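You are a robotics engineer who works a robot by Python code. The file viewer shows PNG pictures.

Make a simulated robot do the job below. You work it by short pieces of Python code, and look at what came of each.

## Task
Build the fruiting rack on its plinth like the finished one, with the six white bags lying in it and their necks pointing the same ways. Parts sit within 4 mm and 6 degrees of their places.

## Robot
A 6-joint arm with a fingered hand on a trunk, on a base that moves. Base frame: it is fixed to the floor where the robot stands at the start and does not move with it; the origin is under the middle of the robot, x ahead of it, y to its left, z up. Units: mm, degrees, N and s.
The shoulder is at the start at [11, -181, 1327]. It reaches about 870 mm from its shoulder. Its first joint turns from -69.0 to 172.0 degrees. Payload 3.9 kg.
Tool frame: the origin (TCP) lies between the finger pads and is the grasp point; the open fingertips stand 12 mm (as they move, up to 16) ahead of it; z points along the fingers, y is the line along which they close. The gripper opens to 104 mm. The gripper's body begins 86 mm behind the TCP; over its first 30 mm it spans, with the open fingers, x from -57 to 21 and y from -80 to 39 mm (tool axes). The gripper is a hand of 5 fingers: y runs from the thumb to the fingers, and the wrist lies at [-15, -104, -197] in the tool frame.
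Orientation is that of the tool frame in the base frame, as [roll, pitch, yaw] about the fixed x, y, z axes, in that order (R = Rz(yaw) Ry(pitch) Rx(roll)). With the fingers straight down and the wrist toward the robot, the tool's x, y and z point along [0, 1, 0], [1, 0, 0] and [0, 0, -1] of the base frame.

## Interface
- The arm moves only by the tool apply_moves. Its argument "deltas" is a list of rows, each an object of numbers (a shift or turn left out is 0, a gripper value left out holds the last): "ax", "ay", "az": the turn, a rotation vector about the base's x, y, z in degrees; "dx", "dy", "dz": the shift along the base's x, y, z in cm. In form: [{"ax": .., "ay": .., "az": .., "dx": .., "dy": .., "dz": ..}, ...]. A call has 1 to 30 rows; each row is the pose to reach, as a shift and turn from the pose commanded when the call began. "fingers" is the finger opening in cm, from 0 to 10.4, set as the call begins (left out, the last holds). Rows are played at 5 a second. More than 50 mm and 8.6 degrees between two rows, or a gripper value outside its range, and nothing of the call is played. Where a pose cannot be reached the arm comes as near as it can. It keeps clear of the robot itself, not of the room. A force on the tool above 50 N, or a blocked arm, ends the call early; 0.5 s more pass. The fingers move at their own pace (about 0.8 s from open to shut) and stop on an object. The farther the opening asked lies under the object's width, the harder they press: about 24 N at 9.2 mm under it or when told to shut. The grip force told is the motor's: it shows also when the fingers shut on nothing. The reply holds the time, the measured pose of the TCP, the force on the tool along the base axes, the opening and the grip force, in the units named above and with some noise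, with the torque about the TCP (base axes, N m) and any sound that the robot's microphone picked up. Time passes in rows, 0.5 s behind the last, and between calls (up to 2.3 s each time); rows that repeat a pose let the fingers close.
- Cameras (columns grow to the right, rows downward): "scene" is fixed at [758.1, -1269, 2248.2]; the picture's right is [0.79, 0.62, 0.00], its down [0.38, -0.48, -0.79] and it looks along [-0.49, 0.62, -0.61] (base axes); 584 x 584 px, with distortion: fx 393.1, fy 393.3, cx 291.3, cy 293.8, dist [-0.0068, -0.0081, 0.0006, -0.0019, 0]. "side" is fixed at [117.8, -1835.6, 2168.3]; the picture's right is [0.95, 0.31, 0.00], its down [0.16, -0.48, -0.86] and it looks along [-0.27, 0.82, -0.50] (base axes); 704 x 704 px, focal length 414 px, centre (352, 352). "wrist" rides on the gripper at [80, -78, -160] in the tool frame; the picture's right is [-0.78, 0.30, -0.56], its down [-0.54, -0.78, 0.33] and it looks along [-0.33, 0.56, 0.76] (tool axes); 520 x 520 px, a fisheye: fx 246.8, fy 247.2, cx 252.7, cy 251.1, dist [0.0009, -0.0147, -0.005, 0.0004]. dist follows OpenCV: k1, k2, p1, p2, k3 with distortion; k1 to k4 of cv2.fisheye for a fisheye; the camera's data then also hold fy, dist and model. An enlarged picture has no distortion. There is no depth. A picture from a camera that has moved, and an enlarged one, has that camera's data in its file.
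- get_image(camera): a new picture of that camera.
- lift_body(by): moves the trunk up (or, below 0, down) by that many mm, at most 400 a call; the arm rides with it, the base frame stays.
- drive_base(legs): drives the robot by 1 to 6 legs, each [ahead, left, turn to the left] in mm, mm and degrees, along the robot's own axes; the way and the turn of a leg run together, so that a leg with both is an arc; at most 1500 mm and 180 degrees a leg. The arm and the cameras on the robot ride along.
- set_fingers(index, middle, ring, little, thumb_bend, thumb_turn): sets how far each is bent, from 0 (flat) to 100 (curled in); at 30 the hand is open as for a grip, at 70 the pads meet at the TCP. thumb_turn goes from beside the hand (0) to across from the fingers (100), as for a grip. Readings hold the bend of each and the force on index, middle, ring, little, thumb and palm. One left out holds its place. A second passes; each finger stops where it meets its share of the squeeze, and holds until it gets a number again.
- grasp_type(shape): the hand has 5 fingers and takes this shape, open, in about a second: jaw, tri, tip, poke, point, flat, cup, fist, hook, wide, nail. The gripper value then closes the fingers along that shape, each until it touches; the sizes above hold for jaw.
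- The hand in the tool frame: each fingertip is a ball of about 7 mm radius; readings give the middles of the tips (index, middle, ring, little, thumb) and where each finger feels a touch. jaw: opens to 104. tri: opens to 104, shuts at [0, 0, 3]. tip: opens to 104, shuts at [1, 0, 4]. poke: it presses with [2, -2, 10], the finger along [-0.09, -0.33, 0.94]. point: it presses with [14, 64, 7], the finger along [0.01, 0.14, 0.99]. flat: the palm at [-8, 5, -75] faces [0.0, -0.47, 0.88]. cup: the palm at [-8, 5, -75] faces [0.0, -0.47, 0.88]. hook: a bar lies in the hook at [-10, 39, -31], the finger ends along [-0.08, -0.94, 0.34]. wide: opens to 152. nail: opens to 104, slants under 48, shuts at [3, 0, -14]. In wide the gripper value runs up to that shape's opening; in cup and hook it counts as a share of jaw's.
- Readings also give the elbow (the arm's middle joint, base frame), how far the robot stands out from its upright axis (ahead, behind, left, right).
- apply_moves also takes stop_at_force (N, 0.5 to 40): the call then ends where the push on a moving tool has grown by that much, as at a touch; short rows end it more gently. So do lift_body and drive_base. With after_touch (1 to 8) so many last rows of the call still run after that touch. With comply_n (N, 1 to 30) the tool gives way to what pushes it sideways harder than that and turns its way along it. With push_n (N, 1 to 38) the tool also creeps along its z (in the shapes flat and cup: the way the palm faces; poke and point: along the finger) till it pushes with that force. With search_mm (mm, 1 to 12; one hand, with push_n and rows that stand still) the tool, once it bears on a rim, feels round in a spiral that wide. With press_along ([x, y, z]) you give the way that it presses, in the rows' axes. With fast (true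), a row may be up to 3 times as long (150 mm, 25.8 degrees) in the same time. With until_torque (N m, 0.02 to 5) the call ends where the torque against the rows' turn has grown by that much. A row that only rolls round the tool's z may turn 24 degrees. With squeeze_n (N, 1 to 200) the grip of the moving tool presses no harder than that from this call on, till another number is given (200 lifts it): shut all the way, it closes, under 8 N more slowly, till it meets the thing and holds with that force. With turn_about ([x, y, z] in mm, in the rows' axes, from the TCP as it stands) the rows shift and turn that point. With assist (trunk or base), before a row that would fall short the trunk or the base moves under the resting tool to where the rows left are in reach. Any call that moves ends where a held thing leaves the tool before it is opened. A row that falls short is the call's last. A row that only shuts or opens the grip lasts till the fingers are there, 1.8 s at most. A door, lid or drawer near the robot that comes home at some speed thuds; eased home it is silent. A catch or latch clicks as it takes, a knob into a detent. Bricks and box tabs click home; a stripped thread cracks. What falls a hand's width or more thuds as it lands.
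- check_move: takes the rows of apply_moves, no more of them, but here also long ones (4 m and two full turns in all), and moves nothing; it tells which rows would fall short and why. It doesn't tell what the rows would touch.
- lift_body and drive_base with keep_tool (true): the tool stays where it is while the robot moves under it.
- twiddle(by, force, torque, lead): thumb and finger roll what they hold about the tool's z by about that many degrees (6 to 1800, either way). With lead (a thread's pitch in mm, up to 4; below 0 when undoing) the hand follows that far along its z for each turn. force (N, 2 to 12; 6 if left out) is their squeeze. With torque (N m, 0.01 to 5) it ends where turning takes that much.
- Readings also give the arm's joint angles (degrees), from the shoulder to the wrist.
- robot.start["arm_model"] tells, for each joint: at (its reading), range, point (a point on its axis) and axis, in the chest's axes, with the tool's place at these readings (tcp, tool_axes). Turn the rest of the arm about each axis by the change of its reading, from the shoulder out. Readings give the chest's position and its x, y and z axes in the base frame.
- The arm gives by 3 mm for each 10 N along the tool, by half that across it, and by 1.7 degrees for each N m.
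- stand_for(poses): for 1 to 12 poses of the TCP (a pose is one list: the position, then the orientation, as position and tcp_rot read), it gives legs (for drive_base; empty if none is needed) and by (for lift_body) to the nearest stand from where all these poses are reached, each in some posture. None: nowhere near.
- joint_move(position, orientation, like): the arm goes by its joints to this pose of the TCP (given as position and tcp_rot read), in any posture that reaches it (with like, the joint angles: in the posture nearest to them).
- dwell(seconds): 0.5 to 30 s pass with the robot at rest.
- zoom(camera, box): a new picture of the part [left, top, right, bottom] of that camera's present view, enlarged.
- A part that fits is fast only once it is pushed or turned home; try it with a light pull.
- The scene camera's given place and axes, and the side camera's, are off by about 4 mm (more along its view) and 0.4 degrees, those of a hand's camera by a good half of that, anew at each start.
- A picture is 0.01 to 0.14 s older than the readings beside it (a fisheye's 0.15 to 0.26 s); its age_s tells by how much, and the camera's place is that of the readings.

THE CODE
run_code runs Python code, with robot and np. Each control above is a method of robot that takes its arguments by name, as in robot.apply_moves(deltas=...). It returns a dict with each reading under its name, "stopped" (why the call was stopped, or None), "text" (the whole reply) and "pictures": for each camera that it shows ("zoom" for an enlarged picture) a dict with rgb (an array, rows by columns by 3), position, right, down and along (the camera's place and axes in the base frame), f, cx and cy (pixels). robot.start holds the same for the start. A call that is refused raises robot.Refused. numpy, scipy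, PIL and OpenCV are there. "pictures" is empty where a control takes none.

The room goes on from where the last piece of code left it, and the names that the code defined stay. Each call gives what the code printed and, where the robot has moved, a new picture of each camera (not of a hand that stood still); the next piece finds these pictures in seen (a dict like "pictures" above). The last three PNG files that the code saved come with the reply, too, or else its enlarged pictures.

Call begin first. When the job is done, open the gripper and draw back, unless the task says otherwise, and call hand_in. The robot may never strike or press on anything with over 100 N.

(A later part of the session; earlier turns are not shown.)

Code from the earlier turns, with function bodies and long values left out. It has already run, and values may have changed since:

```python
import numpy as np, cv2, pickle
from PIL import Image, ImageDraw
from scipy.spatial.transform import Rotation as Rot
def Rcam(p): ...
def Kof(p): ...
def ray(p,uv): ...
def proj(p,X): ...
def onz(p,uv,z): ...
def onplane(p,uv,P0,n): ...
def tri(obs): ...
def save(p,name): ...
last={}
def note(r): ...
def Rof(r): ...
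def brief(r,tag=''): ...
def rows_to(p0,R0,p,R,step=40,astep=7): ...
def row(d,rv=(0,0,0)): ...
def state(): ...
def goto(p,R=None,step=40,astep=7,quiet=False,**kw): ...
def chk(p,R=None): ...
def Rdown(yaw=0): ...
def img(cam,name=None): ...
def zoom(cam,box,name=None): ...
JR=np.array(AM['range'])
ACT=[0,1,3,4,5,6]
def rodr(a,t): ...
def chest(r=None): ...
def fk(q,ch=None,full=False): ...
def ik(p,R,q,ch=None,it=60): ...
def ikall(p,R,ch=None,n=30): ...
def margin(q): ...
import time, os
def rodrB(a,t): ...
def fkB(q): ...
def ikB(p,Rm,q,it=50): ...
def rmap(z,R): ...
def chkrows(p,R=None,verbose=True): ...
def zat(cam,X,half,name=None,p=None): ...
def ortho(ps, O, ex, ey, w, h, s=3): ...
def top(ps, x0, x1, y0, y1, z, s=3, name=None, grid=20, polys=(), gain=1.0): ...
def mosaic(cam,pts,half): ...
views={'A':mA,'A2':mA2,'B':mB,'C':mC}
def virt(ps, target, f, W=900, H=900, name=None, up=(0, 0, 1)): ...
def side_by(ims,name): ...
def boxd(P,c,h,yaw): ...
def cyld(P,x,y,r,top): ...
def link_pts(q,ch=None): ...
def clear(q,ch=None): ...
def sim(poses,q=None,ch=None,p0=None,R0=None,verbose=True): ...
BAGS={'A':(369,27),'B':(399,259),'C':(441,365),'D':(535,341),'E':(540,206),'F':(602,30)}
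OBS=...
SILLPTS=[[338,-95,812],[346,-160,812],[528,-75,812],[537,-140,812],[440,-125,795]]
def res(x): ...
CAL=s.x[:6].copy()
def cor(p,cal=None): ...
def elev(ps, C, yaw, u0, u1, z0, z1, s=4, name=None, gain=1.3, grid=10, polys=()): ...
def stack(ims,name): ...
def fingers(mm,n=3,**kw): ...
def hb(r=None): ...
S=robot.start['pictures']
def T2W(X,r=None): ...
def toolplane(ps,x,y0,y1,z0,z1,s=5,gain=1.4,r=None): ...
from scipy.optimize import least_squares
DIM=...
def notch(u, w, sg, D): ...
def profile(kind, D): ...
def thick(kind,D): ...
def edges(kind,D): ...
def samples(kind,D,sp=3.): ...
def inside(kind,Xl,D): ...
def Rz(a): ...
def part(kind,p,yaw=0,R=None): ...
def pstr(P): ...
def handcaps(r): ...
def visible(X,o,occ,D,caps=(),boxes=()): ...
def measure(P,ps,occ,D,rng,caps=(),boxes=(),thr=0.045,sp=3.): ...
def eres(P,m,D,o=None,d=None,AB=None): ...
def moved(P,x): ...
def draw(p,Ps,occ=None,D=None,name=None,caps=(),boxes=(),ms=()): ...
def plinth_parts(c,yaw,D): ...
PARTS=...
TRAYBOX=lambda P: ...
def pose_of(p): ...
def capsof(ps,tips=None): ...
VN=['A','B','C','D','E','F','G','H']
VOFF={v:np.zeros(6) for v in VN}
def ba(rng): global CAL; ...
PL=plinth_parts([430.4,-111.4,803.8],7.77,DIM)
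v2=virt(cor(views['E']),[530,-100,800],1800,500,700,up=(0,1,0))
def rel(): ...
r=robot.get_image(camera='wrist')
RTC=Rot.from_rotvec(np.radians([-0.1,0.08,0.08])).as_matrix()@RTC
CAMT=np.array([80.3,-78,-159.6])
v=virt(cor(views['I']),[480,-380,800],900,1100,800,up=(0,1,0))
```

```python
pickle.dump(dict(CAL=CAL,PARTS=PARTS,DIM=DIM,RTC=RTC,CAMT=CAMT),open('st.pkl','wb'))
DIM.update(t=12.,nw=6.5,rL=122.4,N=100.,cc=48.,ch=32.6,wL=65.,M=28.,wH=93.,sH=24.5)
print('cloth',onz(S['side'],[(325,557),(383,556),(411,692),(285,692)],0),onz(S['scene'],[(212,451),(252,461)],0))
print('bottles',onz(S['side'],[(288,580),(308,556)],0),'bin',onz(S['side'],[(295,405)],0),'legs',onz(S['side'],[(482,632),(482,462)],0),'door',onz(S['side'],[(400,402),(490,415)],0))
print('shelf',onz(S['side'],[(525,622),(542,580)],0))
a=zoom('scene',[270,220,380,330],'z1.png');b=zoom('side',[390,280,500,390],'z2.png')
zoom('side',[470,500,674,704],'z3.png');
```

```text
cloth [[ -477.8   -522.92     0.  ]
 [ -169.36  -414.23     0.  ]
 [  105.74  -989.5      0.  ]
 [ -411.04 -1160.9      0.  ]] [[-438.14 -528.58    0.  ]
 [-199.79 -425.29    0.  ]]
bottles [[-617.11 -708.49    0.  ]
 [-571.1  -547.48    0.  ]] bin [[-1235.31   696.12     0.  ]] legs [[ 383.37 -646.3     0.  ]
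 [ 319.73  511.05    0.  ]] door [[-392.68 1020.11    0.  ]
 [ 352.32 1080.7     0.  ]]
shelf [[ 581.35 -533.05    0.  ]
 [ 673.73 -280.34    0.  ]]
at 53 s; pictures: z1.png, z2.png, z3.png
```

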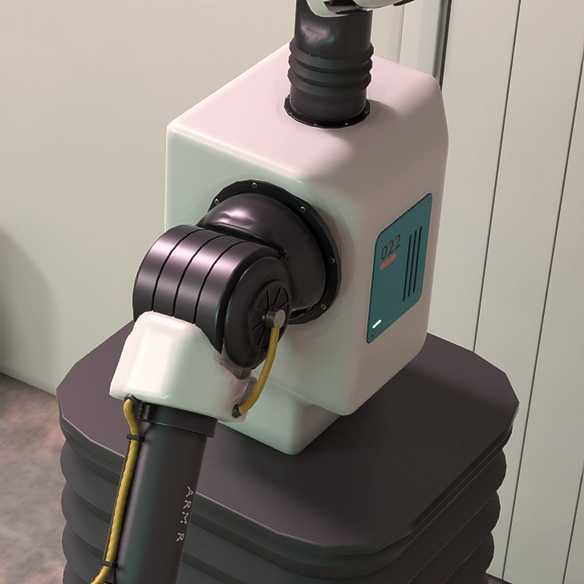

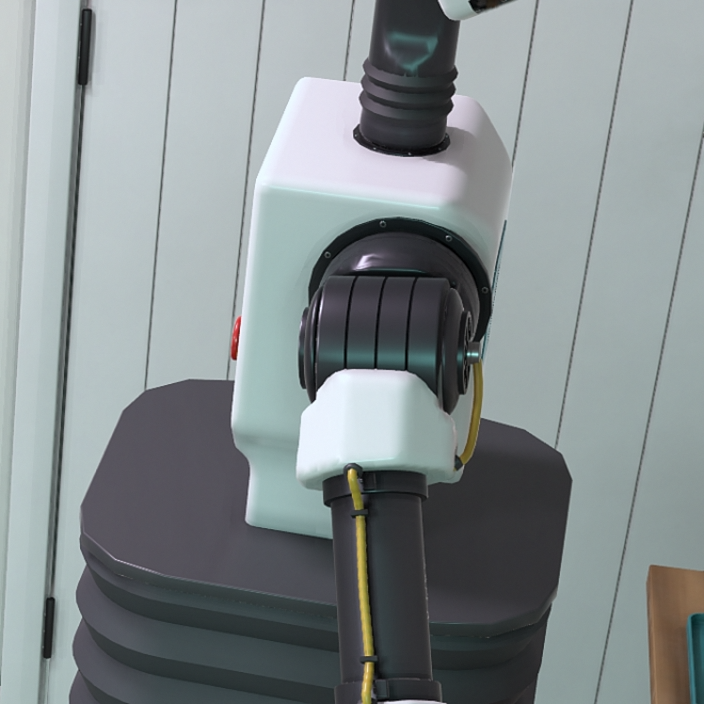

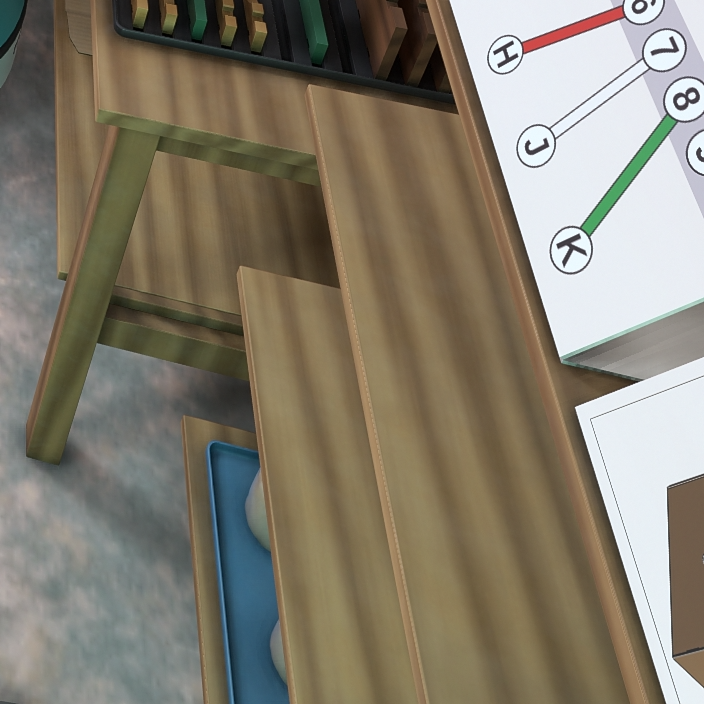

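```python
for z in (1100,1130,1160): print(z,onz(a,[(57,390),(62,425),(300,552),(350,552),(518,420),(512,380)],z)[:,:2].round().tolist(),onz(b,[(82,535),(125,410),(190,380),(525,427),(572,480),(555,595),(500,627)],z)[:,:2].round().tolist())
src9='''
RAD=np.repeat([55,50,45,48,45,28],6)
LN=np.repeat(['upper','fore1','fore2','wr1','wr2','cam'],6)
def linkB(q):
    p,Rt,pts,ax=fkB(q);w1=pts[:,4]+61.7*ax[:,4];T=lambda v:p+Rt@np.array(v,float)
    segs=[(pts[:,1],pts[:,2]),(pts[:,2],pts[:,3]),(pts[:,3],w1),(w1,pts[:,4]),(pts[:,4],T([-15,-70,-150])),(T([82,-78,-160]),T([40,-90,-180]))]
    t=np.linspace(0,1,6)[None,:,None]
    return np.concatenate([a[:,None]+(b-a)[:,None]*t for a,b in segs],1)
def dense(W,step=60,astep=12):
    out=[(np.array(W[0][0],float),W[0][1])]
    for p,R in W[1:]:
        p0,R0=out[-1];p=np.array(p,float);rv=(R*R0.inv()).as_rotvec();n=int(max(1,np.ceil(np.linalg.norm(p-p0)/step),np.ceil(np.degrees(np.linalg.norm(rv))/astep)))
        out+=[(p0+(p-p0)*i/n,Rot.from_rotvec(rv*i/n)*R0) for i in range(1,n+1)]
    return out
CLOTH=np.array([[-470,-525],[-170,-412],[106,-990]],float)
def base_ok(x,y):
    ok=(x<=5-0.06*y)&(y<700)
    for a,b in ((CLOTH[0],CLOTH[1]),(CLOTH[1],CLOTH[2])):
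        P=np.c_[x,y];t=np.clip((P-a)@(b-a)/((b-a)@(b-a)),0,1);ok&=np.linalg.norm(P-a-t[:,None]*(b-a),axis=1)>295
    return ok
def evalst(ST,W,seed,obs=None,skip=()):
    obs=obs or OBS;ST=np.array(ST,float).reshape(-1,4);N=len(ST);Rb=Rot.from_euler('z',ST[:,2:3],degrees=True).as_matrix()
    C=np.c_[ST[:,:2],1326.6+ST[:,3]]+Rb@np.array([-26.8,-2,0]);q=np.tile(np.array(seed,float),(N,1))
    idx=np.arange(N);mg=np.full(N,999.);cl=np.full(N,999.);sv=np.full(N,999.);sc=np.full(N,999.);Q=np.zeros((N,2,7))
    for k,(p,R) in enumerate(dense(W)):
        Pc=np.einsum('nji,nj->ni',Rb[idx],p-C[idx]);Rc=Rb[idx].transpose(0,2,1)@R.as_matrix()
        q2,e=ikB(Pc,Rc,q[idx],40 if k==0 else 7);good=e<1.5
        if k: good&=np.abs(q2-q[idx]).max(1)<45
        q[idx]=q2;idx=idx[good]
        if not len(idx): return None
        qq=q[idx]
        if k==0: Q[idx,0]=qq
        mg[idx]=np.minimum(mg[idx],np.minimum(qq[:,ACT]-JR[ACT,0],JR[ACT,1]-qq[:,ACT]).min(1))
        pp,Rt,pts,ax=fkB(qq);J=np.concatenate([np.cross(ax,pp[:,None]-pts),300*ax],2);sv[idx]=np.minimum(sv[idx],np.linalg.svd(J,compute_uv=False)[:,-1])
        L=linkB(qq);Lw=np.einsum('nij,nkj->nki',Rb[idx],L)+C[idx,None]
        for nm,f in obs.items():
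            if nm not in skip: cl[idx]=np.minimum(cl[idx],(f(Lw.reshape(-1,3)).reshape(len(idx),-1)-RAD).min(1))
        col=(boxd(L.reshape(-1,3),(22,0,-800),(95,120,540),0)-60).reshape(len(idx),-1)-RAD
        ches=(boxd(L.reshape(-1,3),(15,0,-50),(85,95,150),0)).reshape(len(idx),-1)-RAD
        sc[idx]=np.minimum(sc[idx],np.minimum(col.min(1),ches[:,4:].min(1)))
    Q[idx,1]=q[idx]
    return dict(st=ST[idx],mg=mg[idx],cl=cl[idx],sv=sv[idx],sc=sc[idx],Q=Q[idx])
def score(E): return np.minimum.reduce([E['mg']/15,E['cl']/35,E['sv']/50,(E['sc']+10)/35])
def show(E,n=6):
    if E is None: print('none');return
    s=score(E)
    for i in np.argsort(-s)[:n]: print('st',E['st'][i].round(),'score %.2f mg %.0f cl %.0f sv %.0f self %.0f'%(s[i],E['mg'][i],E['cl'][i],E['sv'][i],E['sc'][i]),E['Q'][i,0,ACT].round(),E['Q'][i,1,ACT].round())
def grid(xs=(0,-60,-120,-200,-300),ys=(-160,-110,-50,20,100,200),hs=range(-15,106,15),dzs=(0,-100,-200,-300)):
    G=np.array([[x,y,h,d] for x in xs for y in ys for h in hs for d in dzs],float);return G[base_ok(G[:,0],G[:,1])]
SEEDA=[10,25,0,90,25,-70,0]
'''
open('h9.py','w').write(src9); exec(src9)
OBS['table']=lambda P:boxd(P,(590,-80,738),(303,620,21),3.5)
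OBS['traywalls']=lambda P:boxd(P,(644,-405,810),(40,134,46),3.5)
OBS['tray']=lambda P:boxd(P,(500,-412,778),(160,128,19),3.5)
OBS['model']=lambda P:boxd(P,(683,305,940),(100,130,180),3.5)
OBS['wall']=lambda P:872-0.06*P[:,1]-P[:,0]
OBS['shelf']=lambda P:boxd(P,(750,-1150,800),(270,420,750),3.5)
for k,(x,y) in BAGS.items(): OBS['bag'+k]=(lambda P,x=x,y=y:cyld(P,x-5,y+15,42,905))
RC=np.array([430.2,-111.9,803.7]);RY=7.67
def rackobs(top): OBS['rack']=lambda P:boxd(P,(RC[0],RC[1],(top+760)/2),(128,80,(top-760)/2),RY)
rackobs(804)
t=time.time()
W=[([482,-416,795],Rdown(3.5)),([482,-416,900],Rdown(3.5)),([430,-112,900],Rdown(97.7)),([430,-112,815],Rdown(97.7))]
E=evalst(grid(),W,SEEDA);show(E,12);print(time.time()-t)
```

```text
1100 [[-194.0, -131.0], [-158.0, -167.0], [100.0, -176.0], [132.0, -151.0], [155.0, 86.0], [122.0, 134.0]] [[-189.0, -120.0], [-197.0, 85.0], [-155.0, 154.0], [121.0, 160.0], [162.0, 84.0], [161.0, -93.0], [126.0, -149.0]]
1130 [[-169.0, -160.0], [-135.0, -196.0], [117.0, -205.0], [148.0, -180.0], [171.0, 51.0], [138.0, 98.0]] [[-180.0, -168.0], [-188.0, 31.0], [-148.0, 98.0], [120.0, 104.0], [161.0, 30.0], [160.0, -142.0], [126.0, -196.0]]
1160 [[-144.0, -190.0], [-111.0, -225.0], [134.0, -233.0], [165.0, -209.0], [186.0, 16.0], [155.0, 61.0]] [[-172.0, -216.0], [-179.0, -23.0], [-140.0, 42.0], [120.0, 48.0], [160.0, -24.0], [158.0, -191.0], [125.0, -244.0]]
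st [-120.  -50.   15.    0.] score 0.90 mg 14 cl 103 sv 74 self 25 [ 15.  32.  62.  34. -44.  -4.] [ 33.   9.  58.  45. -90. -87.]
st [-60.  20.  15.   0.] score 0.90 mg 13 cl 103 sv 63 self 30 [  1.  43.  70.  48. -39.  -4.] [ 17.  18.  79.  55. -93. -82.]
st [-120.   20.   15.    0.] score 0.88 mg 13 cl 103 sv 51 self 48 [ 21.  38.  49.  48. -42. -19.] [ 32.  17.  57.  51. -91. -91.]
st [-60. 100.  15.   0.] score 0.87 mg 17 cl 103 sv 44 self 66 [ 11.  48.  50.  67. -39. -29.] [ 16.  29.  75.  65. -92. -88.]
st [-200. -110.   30. -100.] score 0.80 mg 13 cl 103 sv 40 self 76 [  4.  51.  76.  39. -50.  21.] [ 38.  23.  64.  55. -93. -72.]
st [-200.  -50.   15. -100.] score 0.64 mg 10 cl 103 sv 32 self 88 [ 34.  32.  53.  32. -55.  -9.] [ 56.  10.  36.  43. -92. -89.]
st [-120. -110.   15.    0.] score 0.62 mg 15 cl 103 sv 71 self 12 [ 14.  26.  68.  24. -47.   3.] [ 36.   2.  55.  39. -87. -85.]
st [-120. -110.   30.    0.] score 0.60 mg 22 cl 103 sv 30 self 39 [-11.  45.  78.  29. -37.  29.] [ 20.  20.  74.  54. -84. -73.]
st [-200.  -50.   30.    0.] score 0.49 mg 23 cl 103 sv 24 self 85 [ 17.  44.  43.  50. -36.  -9.] [ 43.  25.  34.  56. -81. -95.]
st [-200.   20.   15. -100.] score 0.47 mg 8 cl 103 sv 24 self 102 [ 45.  37.  32.  40. -50. -26.] [ 56.  16.  32.  46. -94. -95.]
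st [-200. -110.   15. -100.] score 0.47 mg 13 cl 103 sv 23 self 73 [ 32.  27.  61.  24. -58.  -1.] [ 59.   4.  30.  39. -87. -87.]
st [-200. -110.   30.    0.] score 0.40 mg 23 cl 103 sv 20 self 75 [ 14.  39.  54.  36. -39.   6.] [ 47.  19.  30.  51. -78. -92.]
0.7179527282714844
at 53 s; pictures: none, as the robot has not moved
```

```python
src9=src9.replace("(22,0,-800),(95,120,540),0)-60","(10,0,-800),(118,105,520),0)-60");open('h9.py','w').write(src9);exec(src9)
src10='''
def stance():
    x,y,h=last['robot x, y, heading'];return np.array([x,y,h,last['chest position'][2]-1326.6])
def drive(x,y,h,turn_first=False,**kw):
    x0,y0,h0=last['robot x, y, heading'];d=Rz(-(h if turn_first else h0))@[x-x0,y-y0,0]
    legs=[[float(d[0]),float(d[1]),0.]] if np.hypot(d[0],d[1])>3 else []
    t=[[0.,0.,float(h-h0)]] if abs(h-h0)>0.5 else []
    legs=t+legs if turn_first else legs+t
    if not legs: return
    r=note(robot.drive_base(legs=legs,**kw));brief(r,'drive %s'%r['robot x, y, heading']);return r
def lift(dz,**kw):
    by=dz-stance()[3]
    if abs(by)<4: return
    r=note(robot.lift_body(by=float(by),**kw));brief(r,'lift %s'%r['chest position']);return r
def look(pts,half=40):
    state();ps=mosaic('wrist',pts,half);ps[0]['tips']=last['fingertips'];return ps
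def toolpose(p=None):
    p=p or img('wrist');t=pose_of(p);return np.array(t['position']),Rot.from_euler('xyz',t['tcp_rot'],degrees=True)
def fit(Ps,ps,occ=(),rngs=(3,2,1.2,0.9),prior=(10,10,10,5,5,5),boxes=(),caps=None,sp=3.,quiet=False):
    # rigid group Ps (list); the move is given in the axes of Ps[0]
    pc=cor(ps);caps=capsof(ps) if caps is None else caps;P0=Ps[0];C=np.mean([P['p'] for P in Ps],0);x=np.zeros(6)
    def mv(x):
        dR=P0['R']@Rot.from_rotvec(np.radians(x[3:])).as_matrix()@P0['R'].T
        return [dict(kind=P['kind'],p=C+dR@(P['p']-C)+P0['R']@x[:3],R=dR@P['R']) for P in Ps]
    AB={P['kind']:edges(P['kind'],DIM) for P in Ps}
    for rng in rngs:
        cur=mv(x);ms=[measure(P,pc,list(occ)+cur,DIM,rng,caps,boxes,sp=sp) for P in cur];sg=max(0.25,rng/4)
        def f(x):
            e=np.concatenate([eres(P,m,DIM,AB=AB[P['kind']]) for P,m in zip(mv(x),ms) if len(m['ids'])])/sg
            return np.r_[np.sign(e)*np.sqrt(np.log1p(e*e))*0.6,x/np.array(prior)]
        s=least_squares(f,x,max_nfev=25);x=s.x
    cur=mv(x);e=np.concatenate([eres(P,m,DIM)/m['w'] for P,m in zip(cur,ms) if len(m['ids'])]);sd=np.sqrt(np.diag(np.linalg.inv(s.jac.T@s.jac)))
    if not quiet: print('fit n',len(e),'inl %.2f'%np.mean(np.abs(e)<0.35),'med %.2f'%np.median(np.abs(e)),'x',x,'sd',sd,'\\n   ',pstr(cur[0]))
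    return cur
def blank(): Image.new('RGB',(8,8)).save('b.png')
'''
open('h10.py','w').write(src10); exec(src10)
show(evalst([[-90,-10,15,0],[-90,-10,20,0],[-90,-20,18,0]],W,SEEDA))
drive(-90,-15,18)
ps=look(SILLPTS+[[450,-350,800],[450,-450,800]])
SL=fit([PARTS['sillL'],PARTS['sillR']],ps,[PARTS['plinth']],prior=(10,10,.5,.05,.05,1))
fit([PARTS[k] for k in('r4','r3','r2','r1')],ps,prior=(10,10,.5,.05,.05,1),boxes=[TRAYBOX])
print(toolpose()[0],last['position'])
v=virt(cor(ps),[450,-230,800],700,900,900,up=(0,1,0));draw(v,list(PARTS.values()),name='z1.png',boxes=[TRAYBOX],caps=capsof(ps));
```

```text
st [-90. -10.  20.   0.] score 1.12 mg 17 cl 103 sv 56 self 58 [ -1.  44.  70.  45. -37.   3.] [ 19.  20.  76.  56. -90. -81.]
st [-90. -20.  18.   0.] score 0.96 mg 14 cl 103 sv 71 self 44 [  2.  41.  70.  41. -40.   2.] [ 22.  16.  74.  52. -91. -82.]
st [-90. -10.  15.   0.] score 0.82 mg 12 cl 103 sv 75 self 38 [  8.  38.  66.  42. -42.  -5.] [ 25.  14.  70.  50. -93. -85.]
drive [-88.8, -14.5, 18.3] pos [ 491.3 -243.4  961.2] rot [179.9   0.2 112.2] F [-1.   0.7 -0.4] T [0.01, 0.02, 0.0] gap 91.4 ff 0.0 stop: None
fit n 386 inl 0.72 med 0.18 x [ 0.4  -0.61 -1.05 -0.    0.01  0.02] sd [0.06 0.05 0.12 0.05 0.05 0.03] 
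    sill p=[ 331.56 -124.76  802.66] yaw 97.71 pitch 0.01 roll 0.01
fit n 467 inl 0.91 med 0.06 x [ 0.48 -0.68 -1.21 -0.01  0.   -0.02] sd [0.11 0.03 0.16 0.05 0.04 0.02] 
    rail p=[ 482.54 -415.21  795.81] yaw 93.51 pitch -0.20 roll -0.01
[ 492.82 -242.8   959.82] [491.7, -243.4, 960.9]
at 56 s; pictures: scene, wrist, side, z1.png
```

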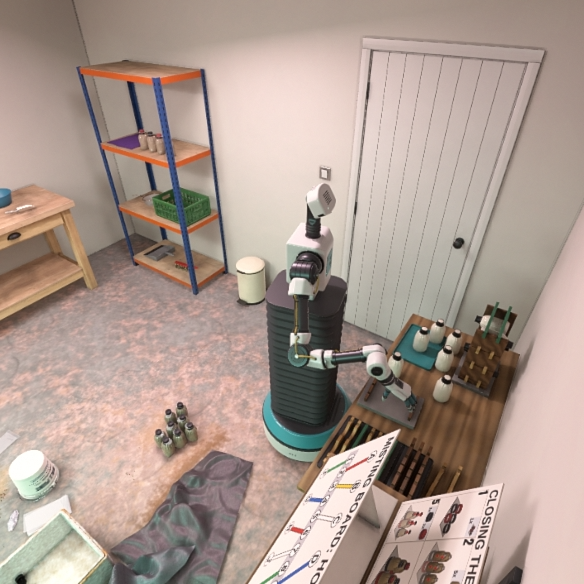

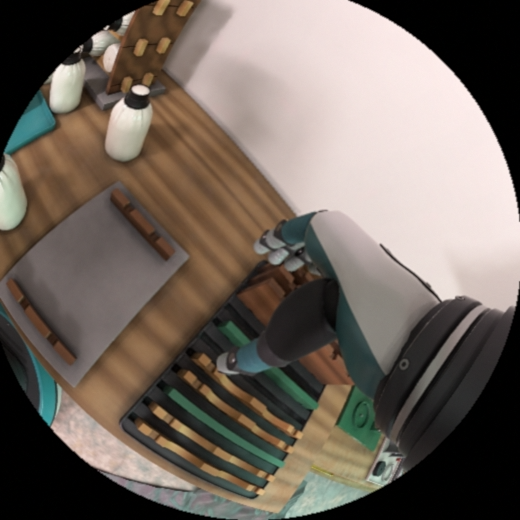

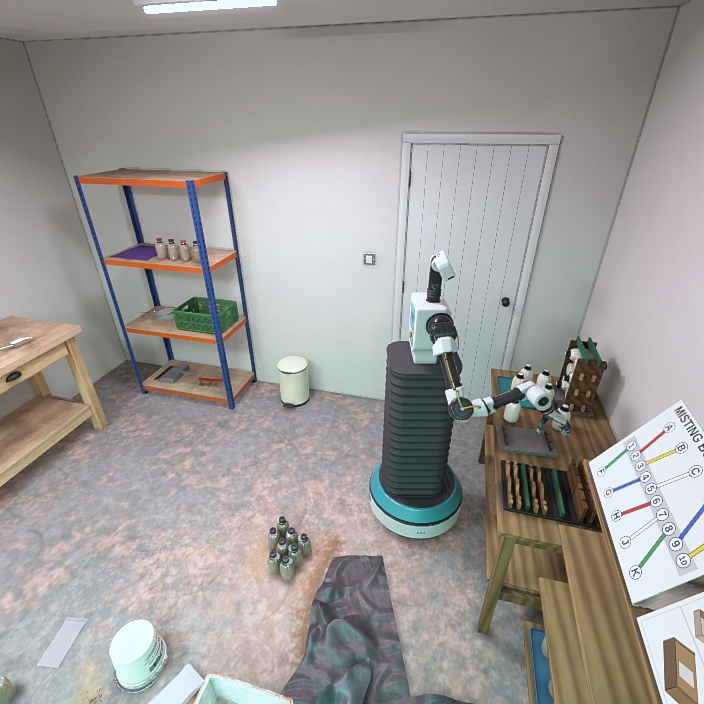

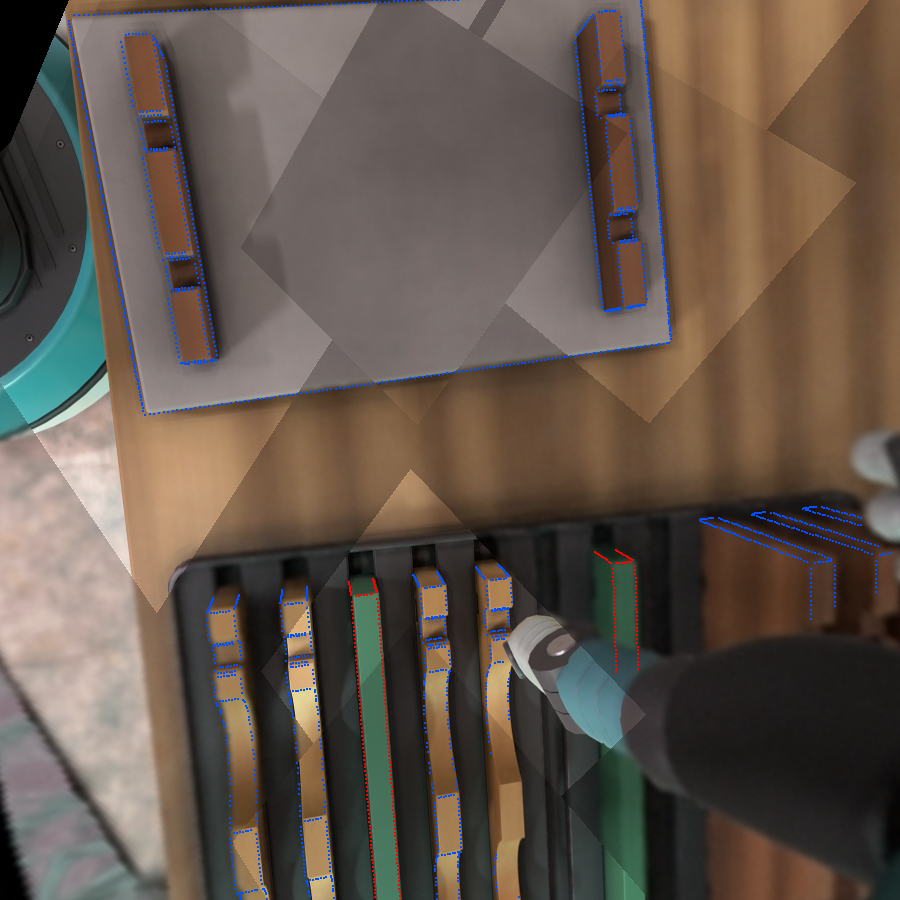

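```python
src11='''
def rel(d=(0,0,0),rv=(0,0,0),step=40,astep=7,hold=0,quiet=True,**kw):
    d=np.array(d,float);rv=np.array(rv,float);n=int(max(1,np.ceil(np.linalg.norm(d)/step),np.ceil(np.linalg.norm(rv)/astep)))
    assert n+hold<=30
    r=note(robot.apply_moves(deltas=[row(d*(i+1)/n,rv*(i+1)/n) for i in range(n)]+[row(d,rv)]*hold,**kw))
    if not quiet or r['stopped']: brief(r)
    if 'sound' in r['text'] or 'hear' in r['text']: print([l for l in r['text'].split('\\n') if 'sound' in l or 'hear' in l])
    return r
def servo(p,R,tol=0.35,atol=0.12,n=4,quiet=False,**kw):
    for i in range(n+1):
        p0,R0=toolpose();d=np.array(p)-p0;rv=(R*R0.inv()).as_rotvec(degrees=True)
        if (np.linalg.norm(d)<tol and np.linalg.norm(rv)<atol) or i==n: break
        r=rel(d,rv,hold=2,**kw)
        if r['stopped']: return r
    if not quiet: print('servo',i,'at',p0,'err',d,rv,'F',last['force'])
def path(W,step=35,astep=6,**kw):
    for p,R in W:
        r=goto(p,R,step,astep,quiet=True,**kw)
        if r['stopped'] or np.linalg.norm(np.array(r['position'])-p)>12: print('PATH ENDED',p,r['position'],r['text']);raise RuntimeError('path')
    brief(r);return r
def here(): return (np.array(last['position'],float),Rof(last))
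def vet(W,skip=()):
    E=evalst([stance()],[here()]+list(W),last['joint angles'],skip=skip);show(E)
    p0,R0=here();D=dense([here()]+list(W),45,8)[1:]
    if len(D)>30: D=[D[i] for i in np.linspace(0,len(D)-1,30).round().astype(int)]
    r=robot.check_move(deltas=[row(p-p0,(R*R0.inv()).as_rotvec(degrees=True)) for p,R in D]);t=r['text'].split('\\n')[0];print(t)
    return E is not None and E['cl'][0]>8 and t.startswith('every')
def yawof(P): return np.degrees(np.arctan2(P['R'][1,0],P['R'][0,0]))
def others(*ks): return [P for k,P in PARTS.items() if k not in ks]
'''
open('h11.py','w').write(src11); exec(src11)
note(robot.grasp_type(shape='tri'));fingers(19,5);hb()
P=PARTS['r4'];Rg=Rdown(yawof(P)-90)
W=[(P['p']+[0,0,120],Rg),(P['p']+[0,0,25],Rg)]
if vet(W):
    path(W);servo(*W[-1])
    ps=look([P['p']+P['R']@[u,0,-10] for u in (-100,-40,30,100)],45)
    r4=fit([P],ps,others('r4'),prior=(10,10,1,.3,.3,1),boxes=[TRAYBOX])[0]
    v=virt(cor(ps),P['p']+[0,20,0],750,800,900,up=(0,1,0));draw(v,[r4],occ=list(PARTS.values()),name='z1.png',boxes=[TRAYBOX],caps=capsof(ps));
```

```text
gap 16.8 ff 0.0 [0.0, 0.1, 0.0, 0.0, 0.1, 0.1] tips [[9.1, 16.7, 4.0], [-8.5, 17.2, 4.0], [-25.7, -6.9, -54.9], [-35.8, -7.9, -61.0], [-0.3, -17.6, 2.7]] bend [62.0, 63.0, 95.0, 96.0, 64.0, 100.0]
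st [-89. -14.  18.  -0.] score 1.19 mg 39 cl 130 sv 59 self 124 [  7.  40. 105.  38. -71.   6.] [ -1.  45.  76.  43. -42.   6.]
every row is in reach
 pos [ 480.5 -415.4  820. ] rot [179.8   0.   93.8] F [-0.1  0.4 -0.2] T [0.01, 0.01, -0.01] gap 16.8 ff 0.0 stop: None
servo 4 at [ 482.71 -414.32  822.33] err [-0.82 -1.39 -0.32] [-0.05 -0.27  0.02] F [-0.7, 0.1, 0.5]
fit n 123 inl 0.94 med 0.06 x [ 0.13 -1.23 -1.54 -0.   -0.05 -0.06] sd [0.08 0.13 0.31 0.25 0.19 0.07] 
    rail p=[ 483.11 -415.5   795.48] yaw 93.47 pitch -0.25 roll -0.01
at 66 s; pictures: scene, wrist, side, z1.png
```

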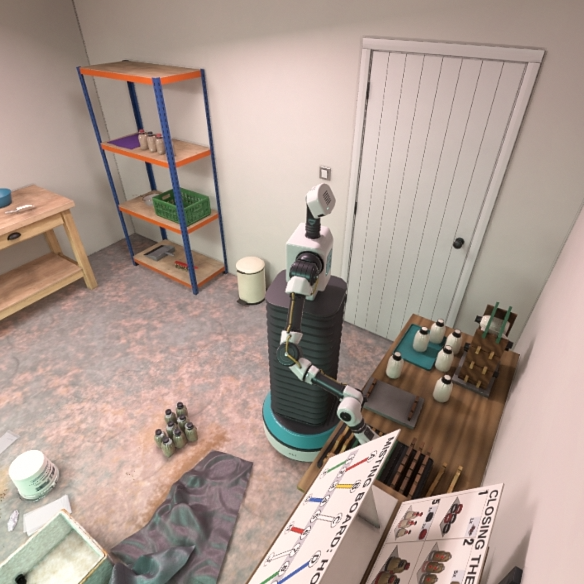

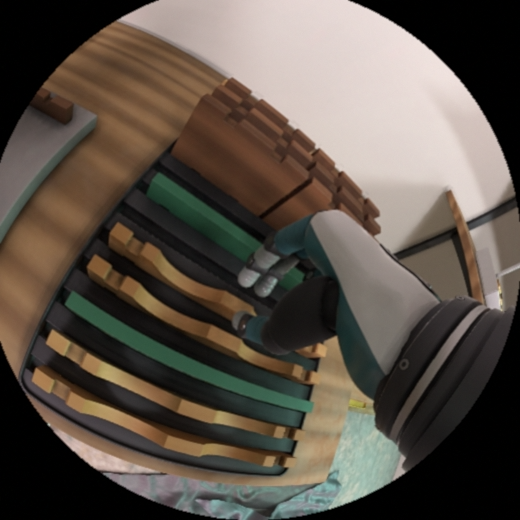

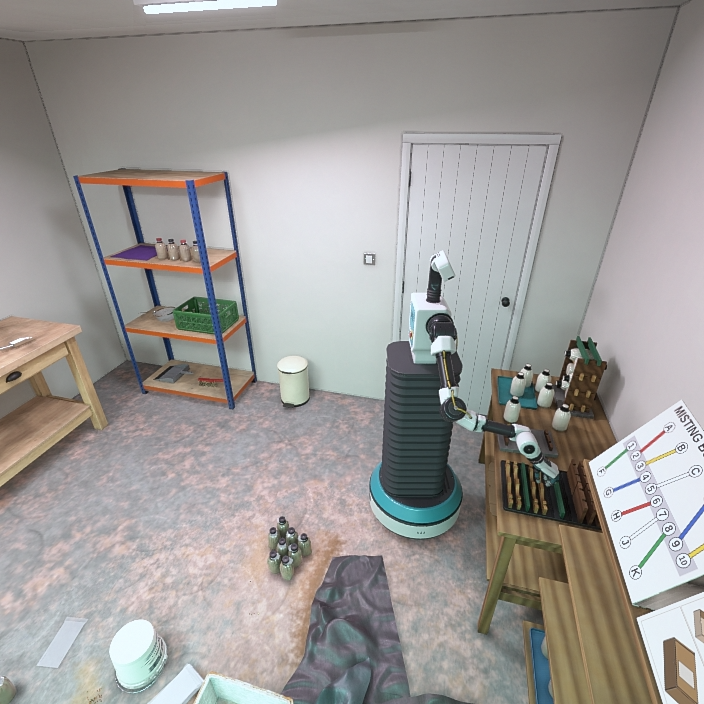

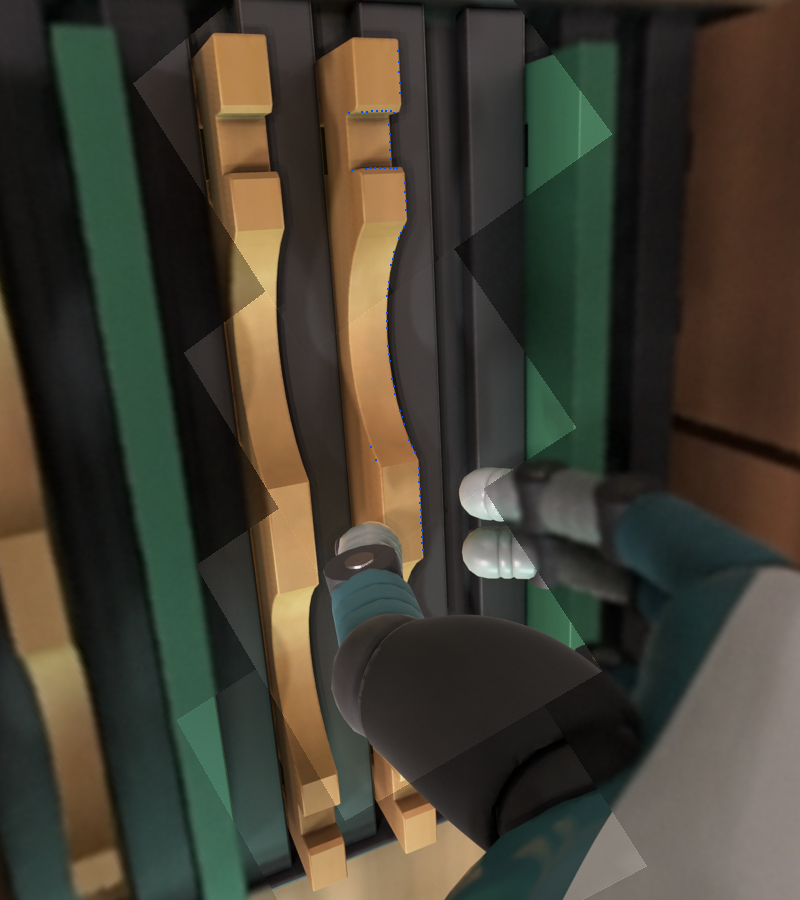

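```python
def tp(tag=''):
    p,R=toolpose();print(tag,p,(R*Rg.inv()).as_rotvec(degrees=True),'read',np.array(last['position']),last['joint angles']);return p,R
tp()
for d in [(0,0,0),(0,-1,0),(0,-1,0),(0,-1,0),(0,1,0),(0,1,0),(0,1,0),(-1,0,0),(-1,0,0),(1,0,0),(1,0,0),(0,0,-1),(0,0,-1),(0,0,1),(0,0,1)]:
    rel(d,hold=2);tp(str(d))
state();tp('dwell');blank()
```

```text
[ 482.72 -414.27  822.32] [ 0.07  0.27 -0.02] read [ 480.9 -415.4  822.5] [-1.6, 45.5, 0.0, 77.3, 41.3, -42.9, 8.1]
(0, 0, 0) [ 482.61 -414.27  822.21] [ 0.07  0.27 -0.02] read [ 480.9 -415.4  822.4] [-1.6, 45.5, 0.0, 77.3, 41.3, -42.9, 8.1]
(0, -1, 0) [ 482.06 -415.72  821.4 ] [-0.07  0.34  0.08] read [ 482.5 -417.5  822.2] [-1.3, 45.4, 0.0, 76.9, 41.5, -42.8, 7.6]
(0, -1, 0) [ 482.93 -417.08  822.97] [-0.05  0.28 -0.  ] read [ 481.4 -417.9  822.2] [-1.4, 45.6, 0.0, 76.8, 41.8, -42.7, 7.5]
(0, -1, 0) [ 482.91 -417.59  823.31] [-0.09  0.28 -0.  ] read [ 481.4 -418.3  822.5] [-1.4, 45.6, 0.0, 76.8, 41.8, -42.7, 7.5]
(0, 1, 0) [ 482.13 -418.78  823.37] [-0.11  0.19 -0.02] read [ 481.9 -418.2  822.8] [-1.7, 45.7, 0.0, 77.1, 41.7, -42.7, 7.8]
(0, 1, 0) [ 483.06 -416.52  821.91] [-0.13  0.32  0.2 ] read [ 481.8 -416.3  821.9] [-1.5, 45.5, 0.0, 77.0, 41.5, -42.8, 7.7]
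(0, 1, 0) [ 481.38 -414.95  823.34] [-0.02  0.26  0.09] read [ 481.  -415.7  821.9] [-1.4, 45.4, 0.0, 77.1, 41.3, -42.9, 7.9]
(-1, 0, 0) [ 481.18 -415.22  822.62] [-0.01  0.27  0.1 ] read [ 480.8 -415.9  823.2] [-1.9, 45.6, 0.0, 77.5, 41.3, -42.8, 8.2]
(-1, 0, 0) [ 481.26 -415.33  822.72] [-0.01  0.27  0.1 ] read [ 481.  -416.   823.3] [-1.9, 45.6, 0.0, 77.5, 41.3, -42.8, 8.2]
(1, 0, 0) [ 481.37 -415.33  822.72] [-0.01  0.27  0.1 ] read [ 481.  -416.   823.3] [-1.9, 45.6, 0.0, 77.5, 41.3, -42.8, 8.2]
(1, 0, 0) [ 481.79 -415.84  822.77] [-0.05  0.34 -0.04] read [ 480.8 -415.2  822.4] [-1.6, 45.5, 0.0, 77.4, 41.2, -42.9, 8.1]
(0, 0, -1) [ 481.72 -415.04  821.25] [-0.02  0.33  0.1 ] read [ 481.1 -415.7  821.8] [-1.6, 45.4, 0.0, 77.2, 41.3, -42.9, 8.0]
(0, 0, -1) [ 482.09 -414.53  820.57] [-0.08  0.31  0.03] read [ 481.9 -415.9  820.9] [-1.5, 45.3, 0.0, 77.0, 41.3, -42.8, 7.8]
(0, 0, 1) [ 482.07 -414.44  820.56] [-0.09  0.31  0.03] read [ 481.9 -415.8  820.9] [-1.5, 45.3, 0.0, 77.0, 41.3, -42.8, 7.8]
(0, 0, 1) [ 483.18 -414.77  822.79] [-0.04  0.32  0.05] read [ 482.2 -416.   822.5] [-1.4, 45.4, 0.0, 77.1, 41.3, -43.0, 7.9]
dwell [ 483.09 -414.76  822.69] [-0.03  0.32  0.06] read [ 482.1 -416.1  822.5] [-1.4, 45.4, 0.0, 77.2, 41.3, -43.0, 7.9]
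at 77 s; pictures: scene, wrist, side, b.png
```

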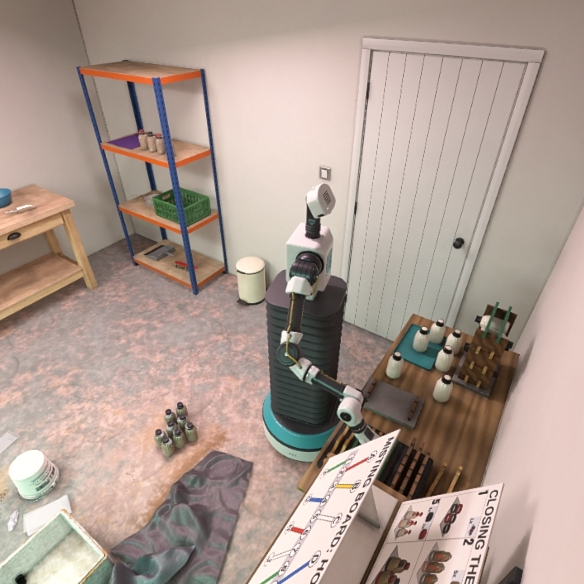

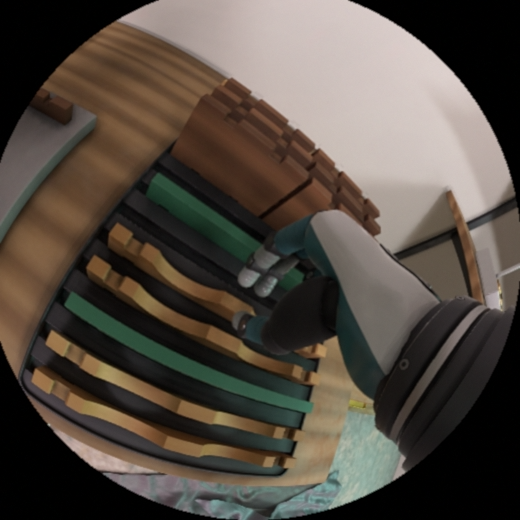

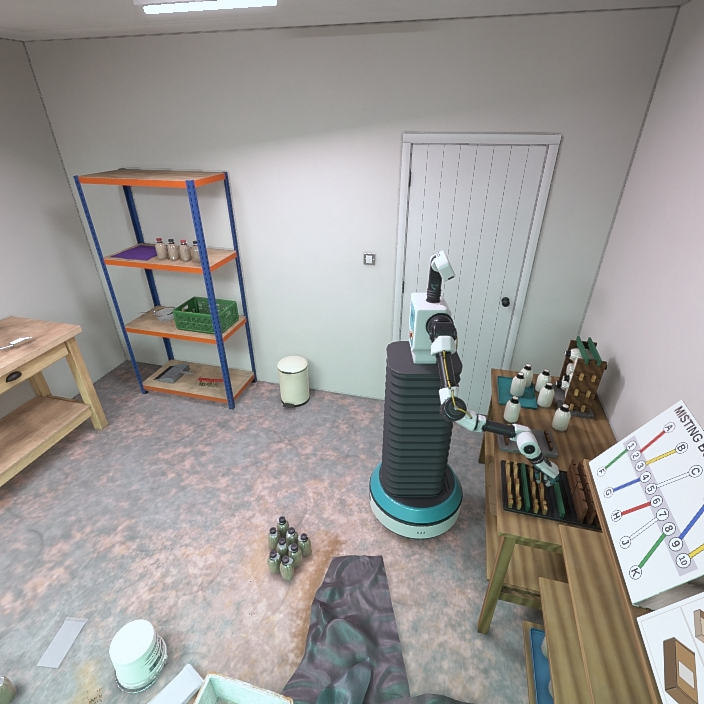

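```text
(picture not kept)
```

```python
for d in [(0,0,0),(0,-2,0),(0,2,0),(-2,0,0),(2,0,0),(0,0,-2),(0,0,2)]:
    rel(d,hold=2);ps=look([[450,-340,790],[400,-420,790],[420,-500,790]],55)
    Q=fit([PARTS[k] for k in('r3','g1','r2','r4')],ps,prior=(10,10,3,.3,.3,1),boxes=[TRAYBOX],rngs=(2.5,1.2),quiet=True)[0]
    p,R=toolpose(ps[0]);print(d,'seen',Q['p']-PARTS['r3']['p'],'cam-read',p-np.array(last['position']))
blank()
```

```text
(0, 0, 0) seen [ 0.63 -0.26 -0.8 ] cam-read [0.98 1.25 0.19]
(0, -2, 0) seen [-0.04 -0.09 -0.49] cam-read [-0.22  0.02  0.45]
(0, 2, 0) seen [-0.03 -1.11 -1.19] cam-read [-0.05 -0.52 -0.81]
(-2, 0, 0) seen [ 0.63 -0.34 -0.07] cam-read [0.99 0.85 1.03]
(2, 0, 0) seen [ 0.17 -0.79 -0.02] cam-read [-0.35  0.35  0.13]
(0, 0, -2) seen [-0.05 -0.7  -0.91] cam-read [-0.08 -0.27 -0.45]
(0, 0, 2) seen [ 0.04 -0.03 -0.3 ] cam-read [0.07 1.32 1.19]
at 86 s; pictures: scene, wrist, side, b.png
```

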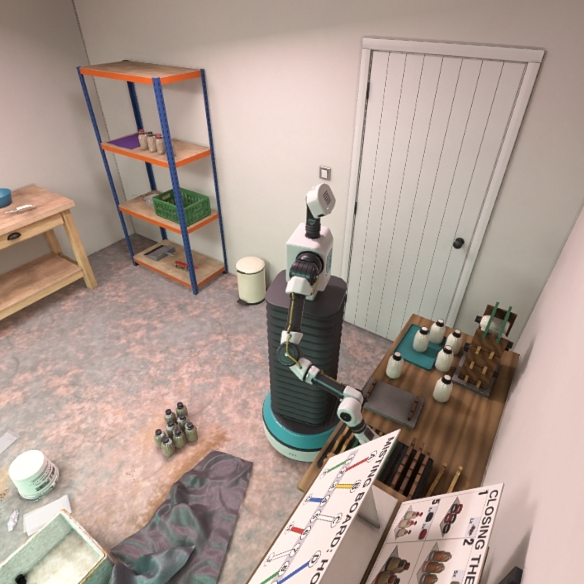

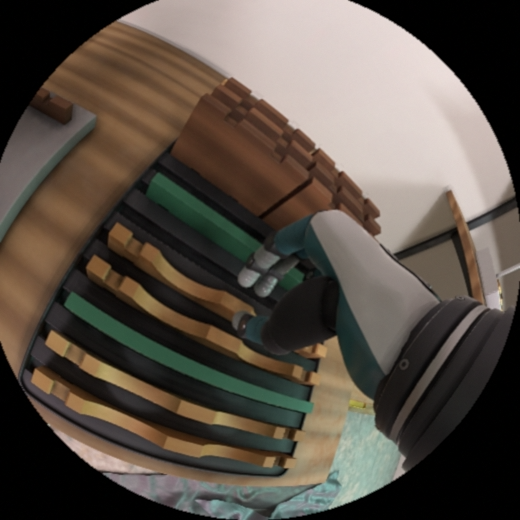

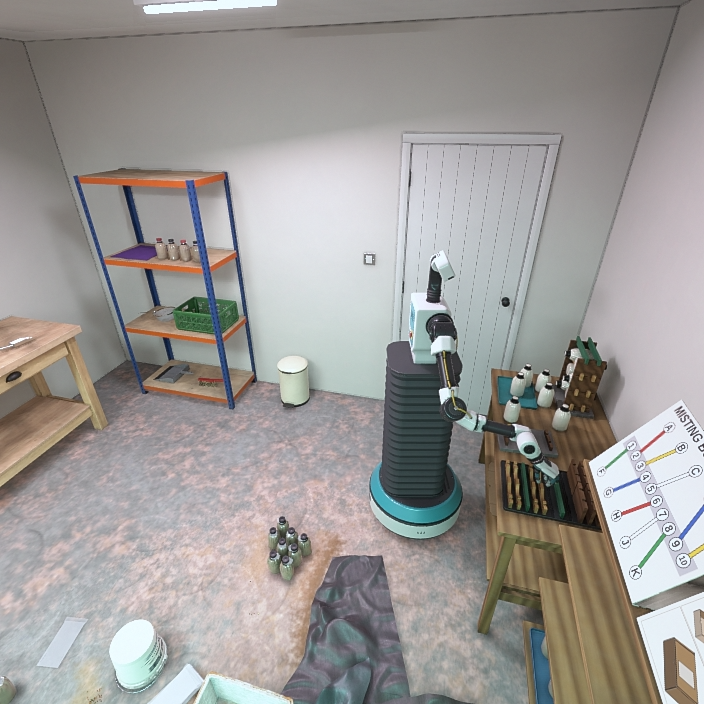

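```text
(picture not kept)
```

```python
src12='''
def toolpose(p=None):
    p=p or img('wrist');t=pose_of(p);Rc=Rot.from_euler('xyz',t['tcp_rot'],degrees=True);Rr=Rof(last)
    return (np.array(t['position'])+np.array(last['position']))/2,Rot.from_rotvec((Rr*Rc.inv()).as_rotvec()/2)*Rc
def look(pts,half=40):
    state();ps=mosaic('wrist',pts,half);ps[0]['tips']=last['fingertips']
    p,R=toolpose(ps[0]);Rc=(R.as_matrix()@RTC).T
    for q in ps: q['position']=p+R.apply(CAMT);q['right'],q['down'],q['along']=Rc
    return ps
def posof(ps):
    t=pose_of(ps[0]);return np.array(t['position']),Rot.from_euler('xyz',t['tcp_rot'],degrees=True)
def servo(p,R,tol=0.7,atol=0.25,n=3,quiet=False,**kw):
    for i in range(n+1):
        p0,R0=toolpose();d=np.array(p)-p0;rv=(R*R0.inv()).as_rotvec(degrees=True)
        if (np.linalg.norm(d)<tol and np.linalg.norm(rv)<atol) or i==n: break
        g=1 if i==0 else 0.7
        r=rel(d*g,rv*g,hold=2,**kw)
        if r['stopped']: return r
    if not quiet: print('servo',i,'at',p0,'err',d,rv,'F',last['force'])
def force(t=1.0):
    r=note(robot.dwell(seconds=t));return np.array(r['mean force'])
def tips():
    t=np.array(last['fingertips']);return t
'''
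open('h12.py','w').write(src12); exec(src12)
fingers(15.5,5);hb()
P=PARTS['r4'];ey=Rg.apply([0,1,0])
servo(P['p']+[0,0,12]+ey*1.2,Rg)
print(force())
```

```text
gap 14.0 ff 0.0 [0.0, 0.0, 0.1, 0.1, 0.0, 0.0] tips [[9.8, 15.3, 3.7], [-9.8, 14.6, 4.0], [-25.7, -6.9, -54.9], [-35.8, -7.9, -61.0], [0.4, -16.0, 3.8]] bend [63.0, 64.0, 95.0, 96.0, 65.0, 100.0]
servo 3 at [ 482.45 -415.47  808.92] err [ 0.64 -0.16  0.09] [-0.16 -0.12  0.13] F [0.0, -0.2, -2.1]
[-0.07 -0.06  0.1 ]
at 90 s; pictures: scene, wrist, side
```

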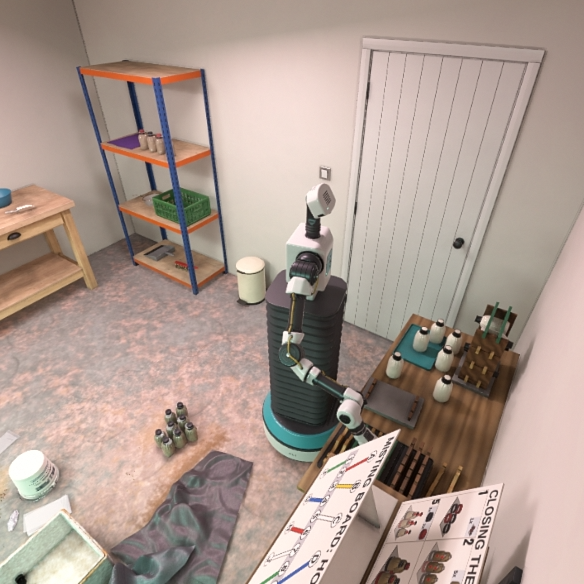

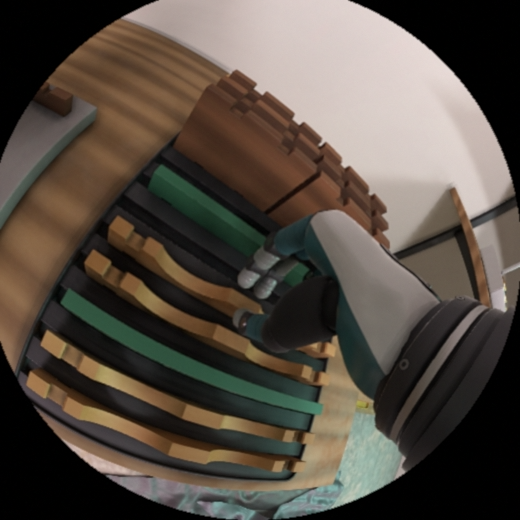

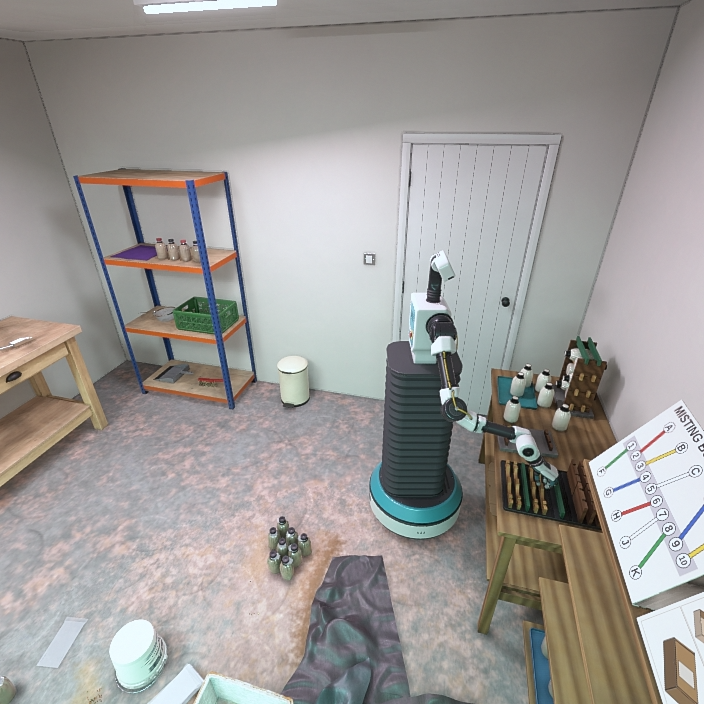

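```python
def st(tag=''):
    p,R=toolpose();print(tag,'p',p,'F',np.array(last.get('mean force',last['force'])),'T',last['torque'],'ff',last['finger forces'],'gap',last['finger_gap'],'tips',[last['fingertips'][i] for i in (0,1,4)],last['stopped'] or '')
def note(r):
    last.pop('mean force',None);last.update({k:v for k,v in r.items() if k!='pictures'});return r
for dz in (6,4,4,3):
    r=rel((0.3 if dz==6 else 0,0,-dz),step=1.5,hold=3,stop_at_force=4);st()
    if r['stopped']: break
print(r['text'])
ps=look([T2W([0,0,0])],40);save(ps[1],'z1.png')
zat('side',T2W([0,0,0]),25,'z2.png');
```

```text
p [ 483.72 -416.4   802.75] F [-0.36  0.03 -0.31] T [0.02, -0.01, -0.03] ff [0.0, 0.0, 0.0, 0.0, 0.0, 0.0] gap 14.0 tips [[9.8, 15.3, 3.7], [-9.8, 14.6, 4.0], [0.4, -16.0, 3.8]] 
 p [ 482.81 -416.28  798.8 ] F [ 0.06 -0.25 -0.2 ] T [0.02, 0.0, 0.01] ff [0.0, 0.0, 0.1, 0.0, 0.1, 0.0] gap 14.0 tips [[9.8, 15.3, 3.7], [-9.8, 14.6, 4.0], [0.4, -16.0, 3.8]] 
 p [ 482.54 -416.21  795.41] F [0.14 0.02 0.01] T [-0.01, -0.03, 0.0] ff [0.0, 0.0, 0.0, 0.1, 0.1, 0.0] gap 14.0 tips [[9.8, 15.3, 3.7], [-9.8, 14.6, 4.0], [0.4, -16.0, 3.8]] 
 p [ 482.67 -416.36  791.45] F [ 0.1  -0.09 -0.09] T [0.0, 0.0, 0.0] ff [0.0, 0.1, 0.0, 0.0, 0.1, 0.0] gap 14.0 tips [[9.8, 15.3, 3.7], [-9.8, 14.6, 4.0], [0.4, -16.0, 3.8]] 
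clock: 96.0
position: [482.2, -416.2, 791.4]
tcp_rot: [-179.9, 0.0, 93.4]
force: [0.3, -0.5, 0.5]
mean force: [0.1, -0.09, -0.09]
torque: [0.0, 0.0, 0.0]
finger_gap: 14.0
finger_force: 0.1
shape: tri
bend: [63.0, 64.0, 95.0, 96.0, 65.0, 100.0]
finger forces: [0.0, 0.1, 0.0, 0.0, 0.1, 0.0]
fingertips: [[9.8, 15.3, 3.7], [-9.8, 14.6, 4.0], [-25.7, -6.9, -54.9], [-35.8, -7.9, -61.0], [0.4, -16.0, 3.8]]
joint angles: [1.5, 41.7, 0.0, 70.5, 41.2, -40.0, 2.6]
elbow: [79.4, -379.2, 1081.4]
joints allow a turn about the tool's z of: [110.0, -40.0]
trunk travel left (down, up): [-429.0, 28.0]
robot x, y, heading: [-88.8, -14.5, 18.2]
stands out: [467.0, 288.0, 284.0, 630.0]
chest position: [-114.7, -27.4, 1326.2]
chest axes: [[0.9493, 0.3144, -0.0029], [-0.3144, 0.9493, 0.0039], [0.004, -0.0028, 1.0]]
at 97 s; pictures: scene, wrist, side, z1.png, z2.png
```

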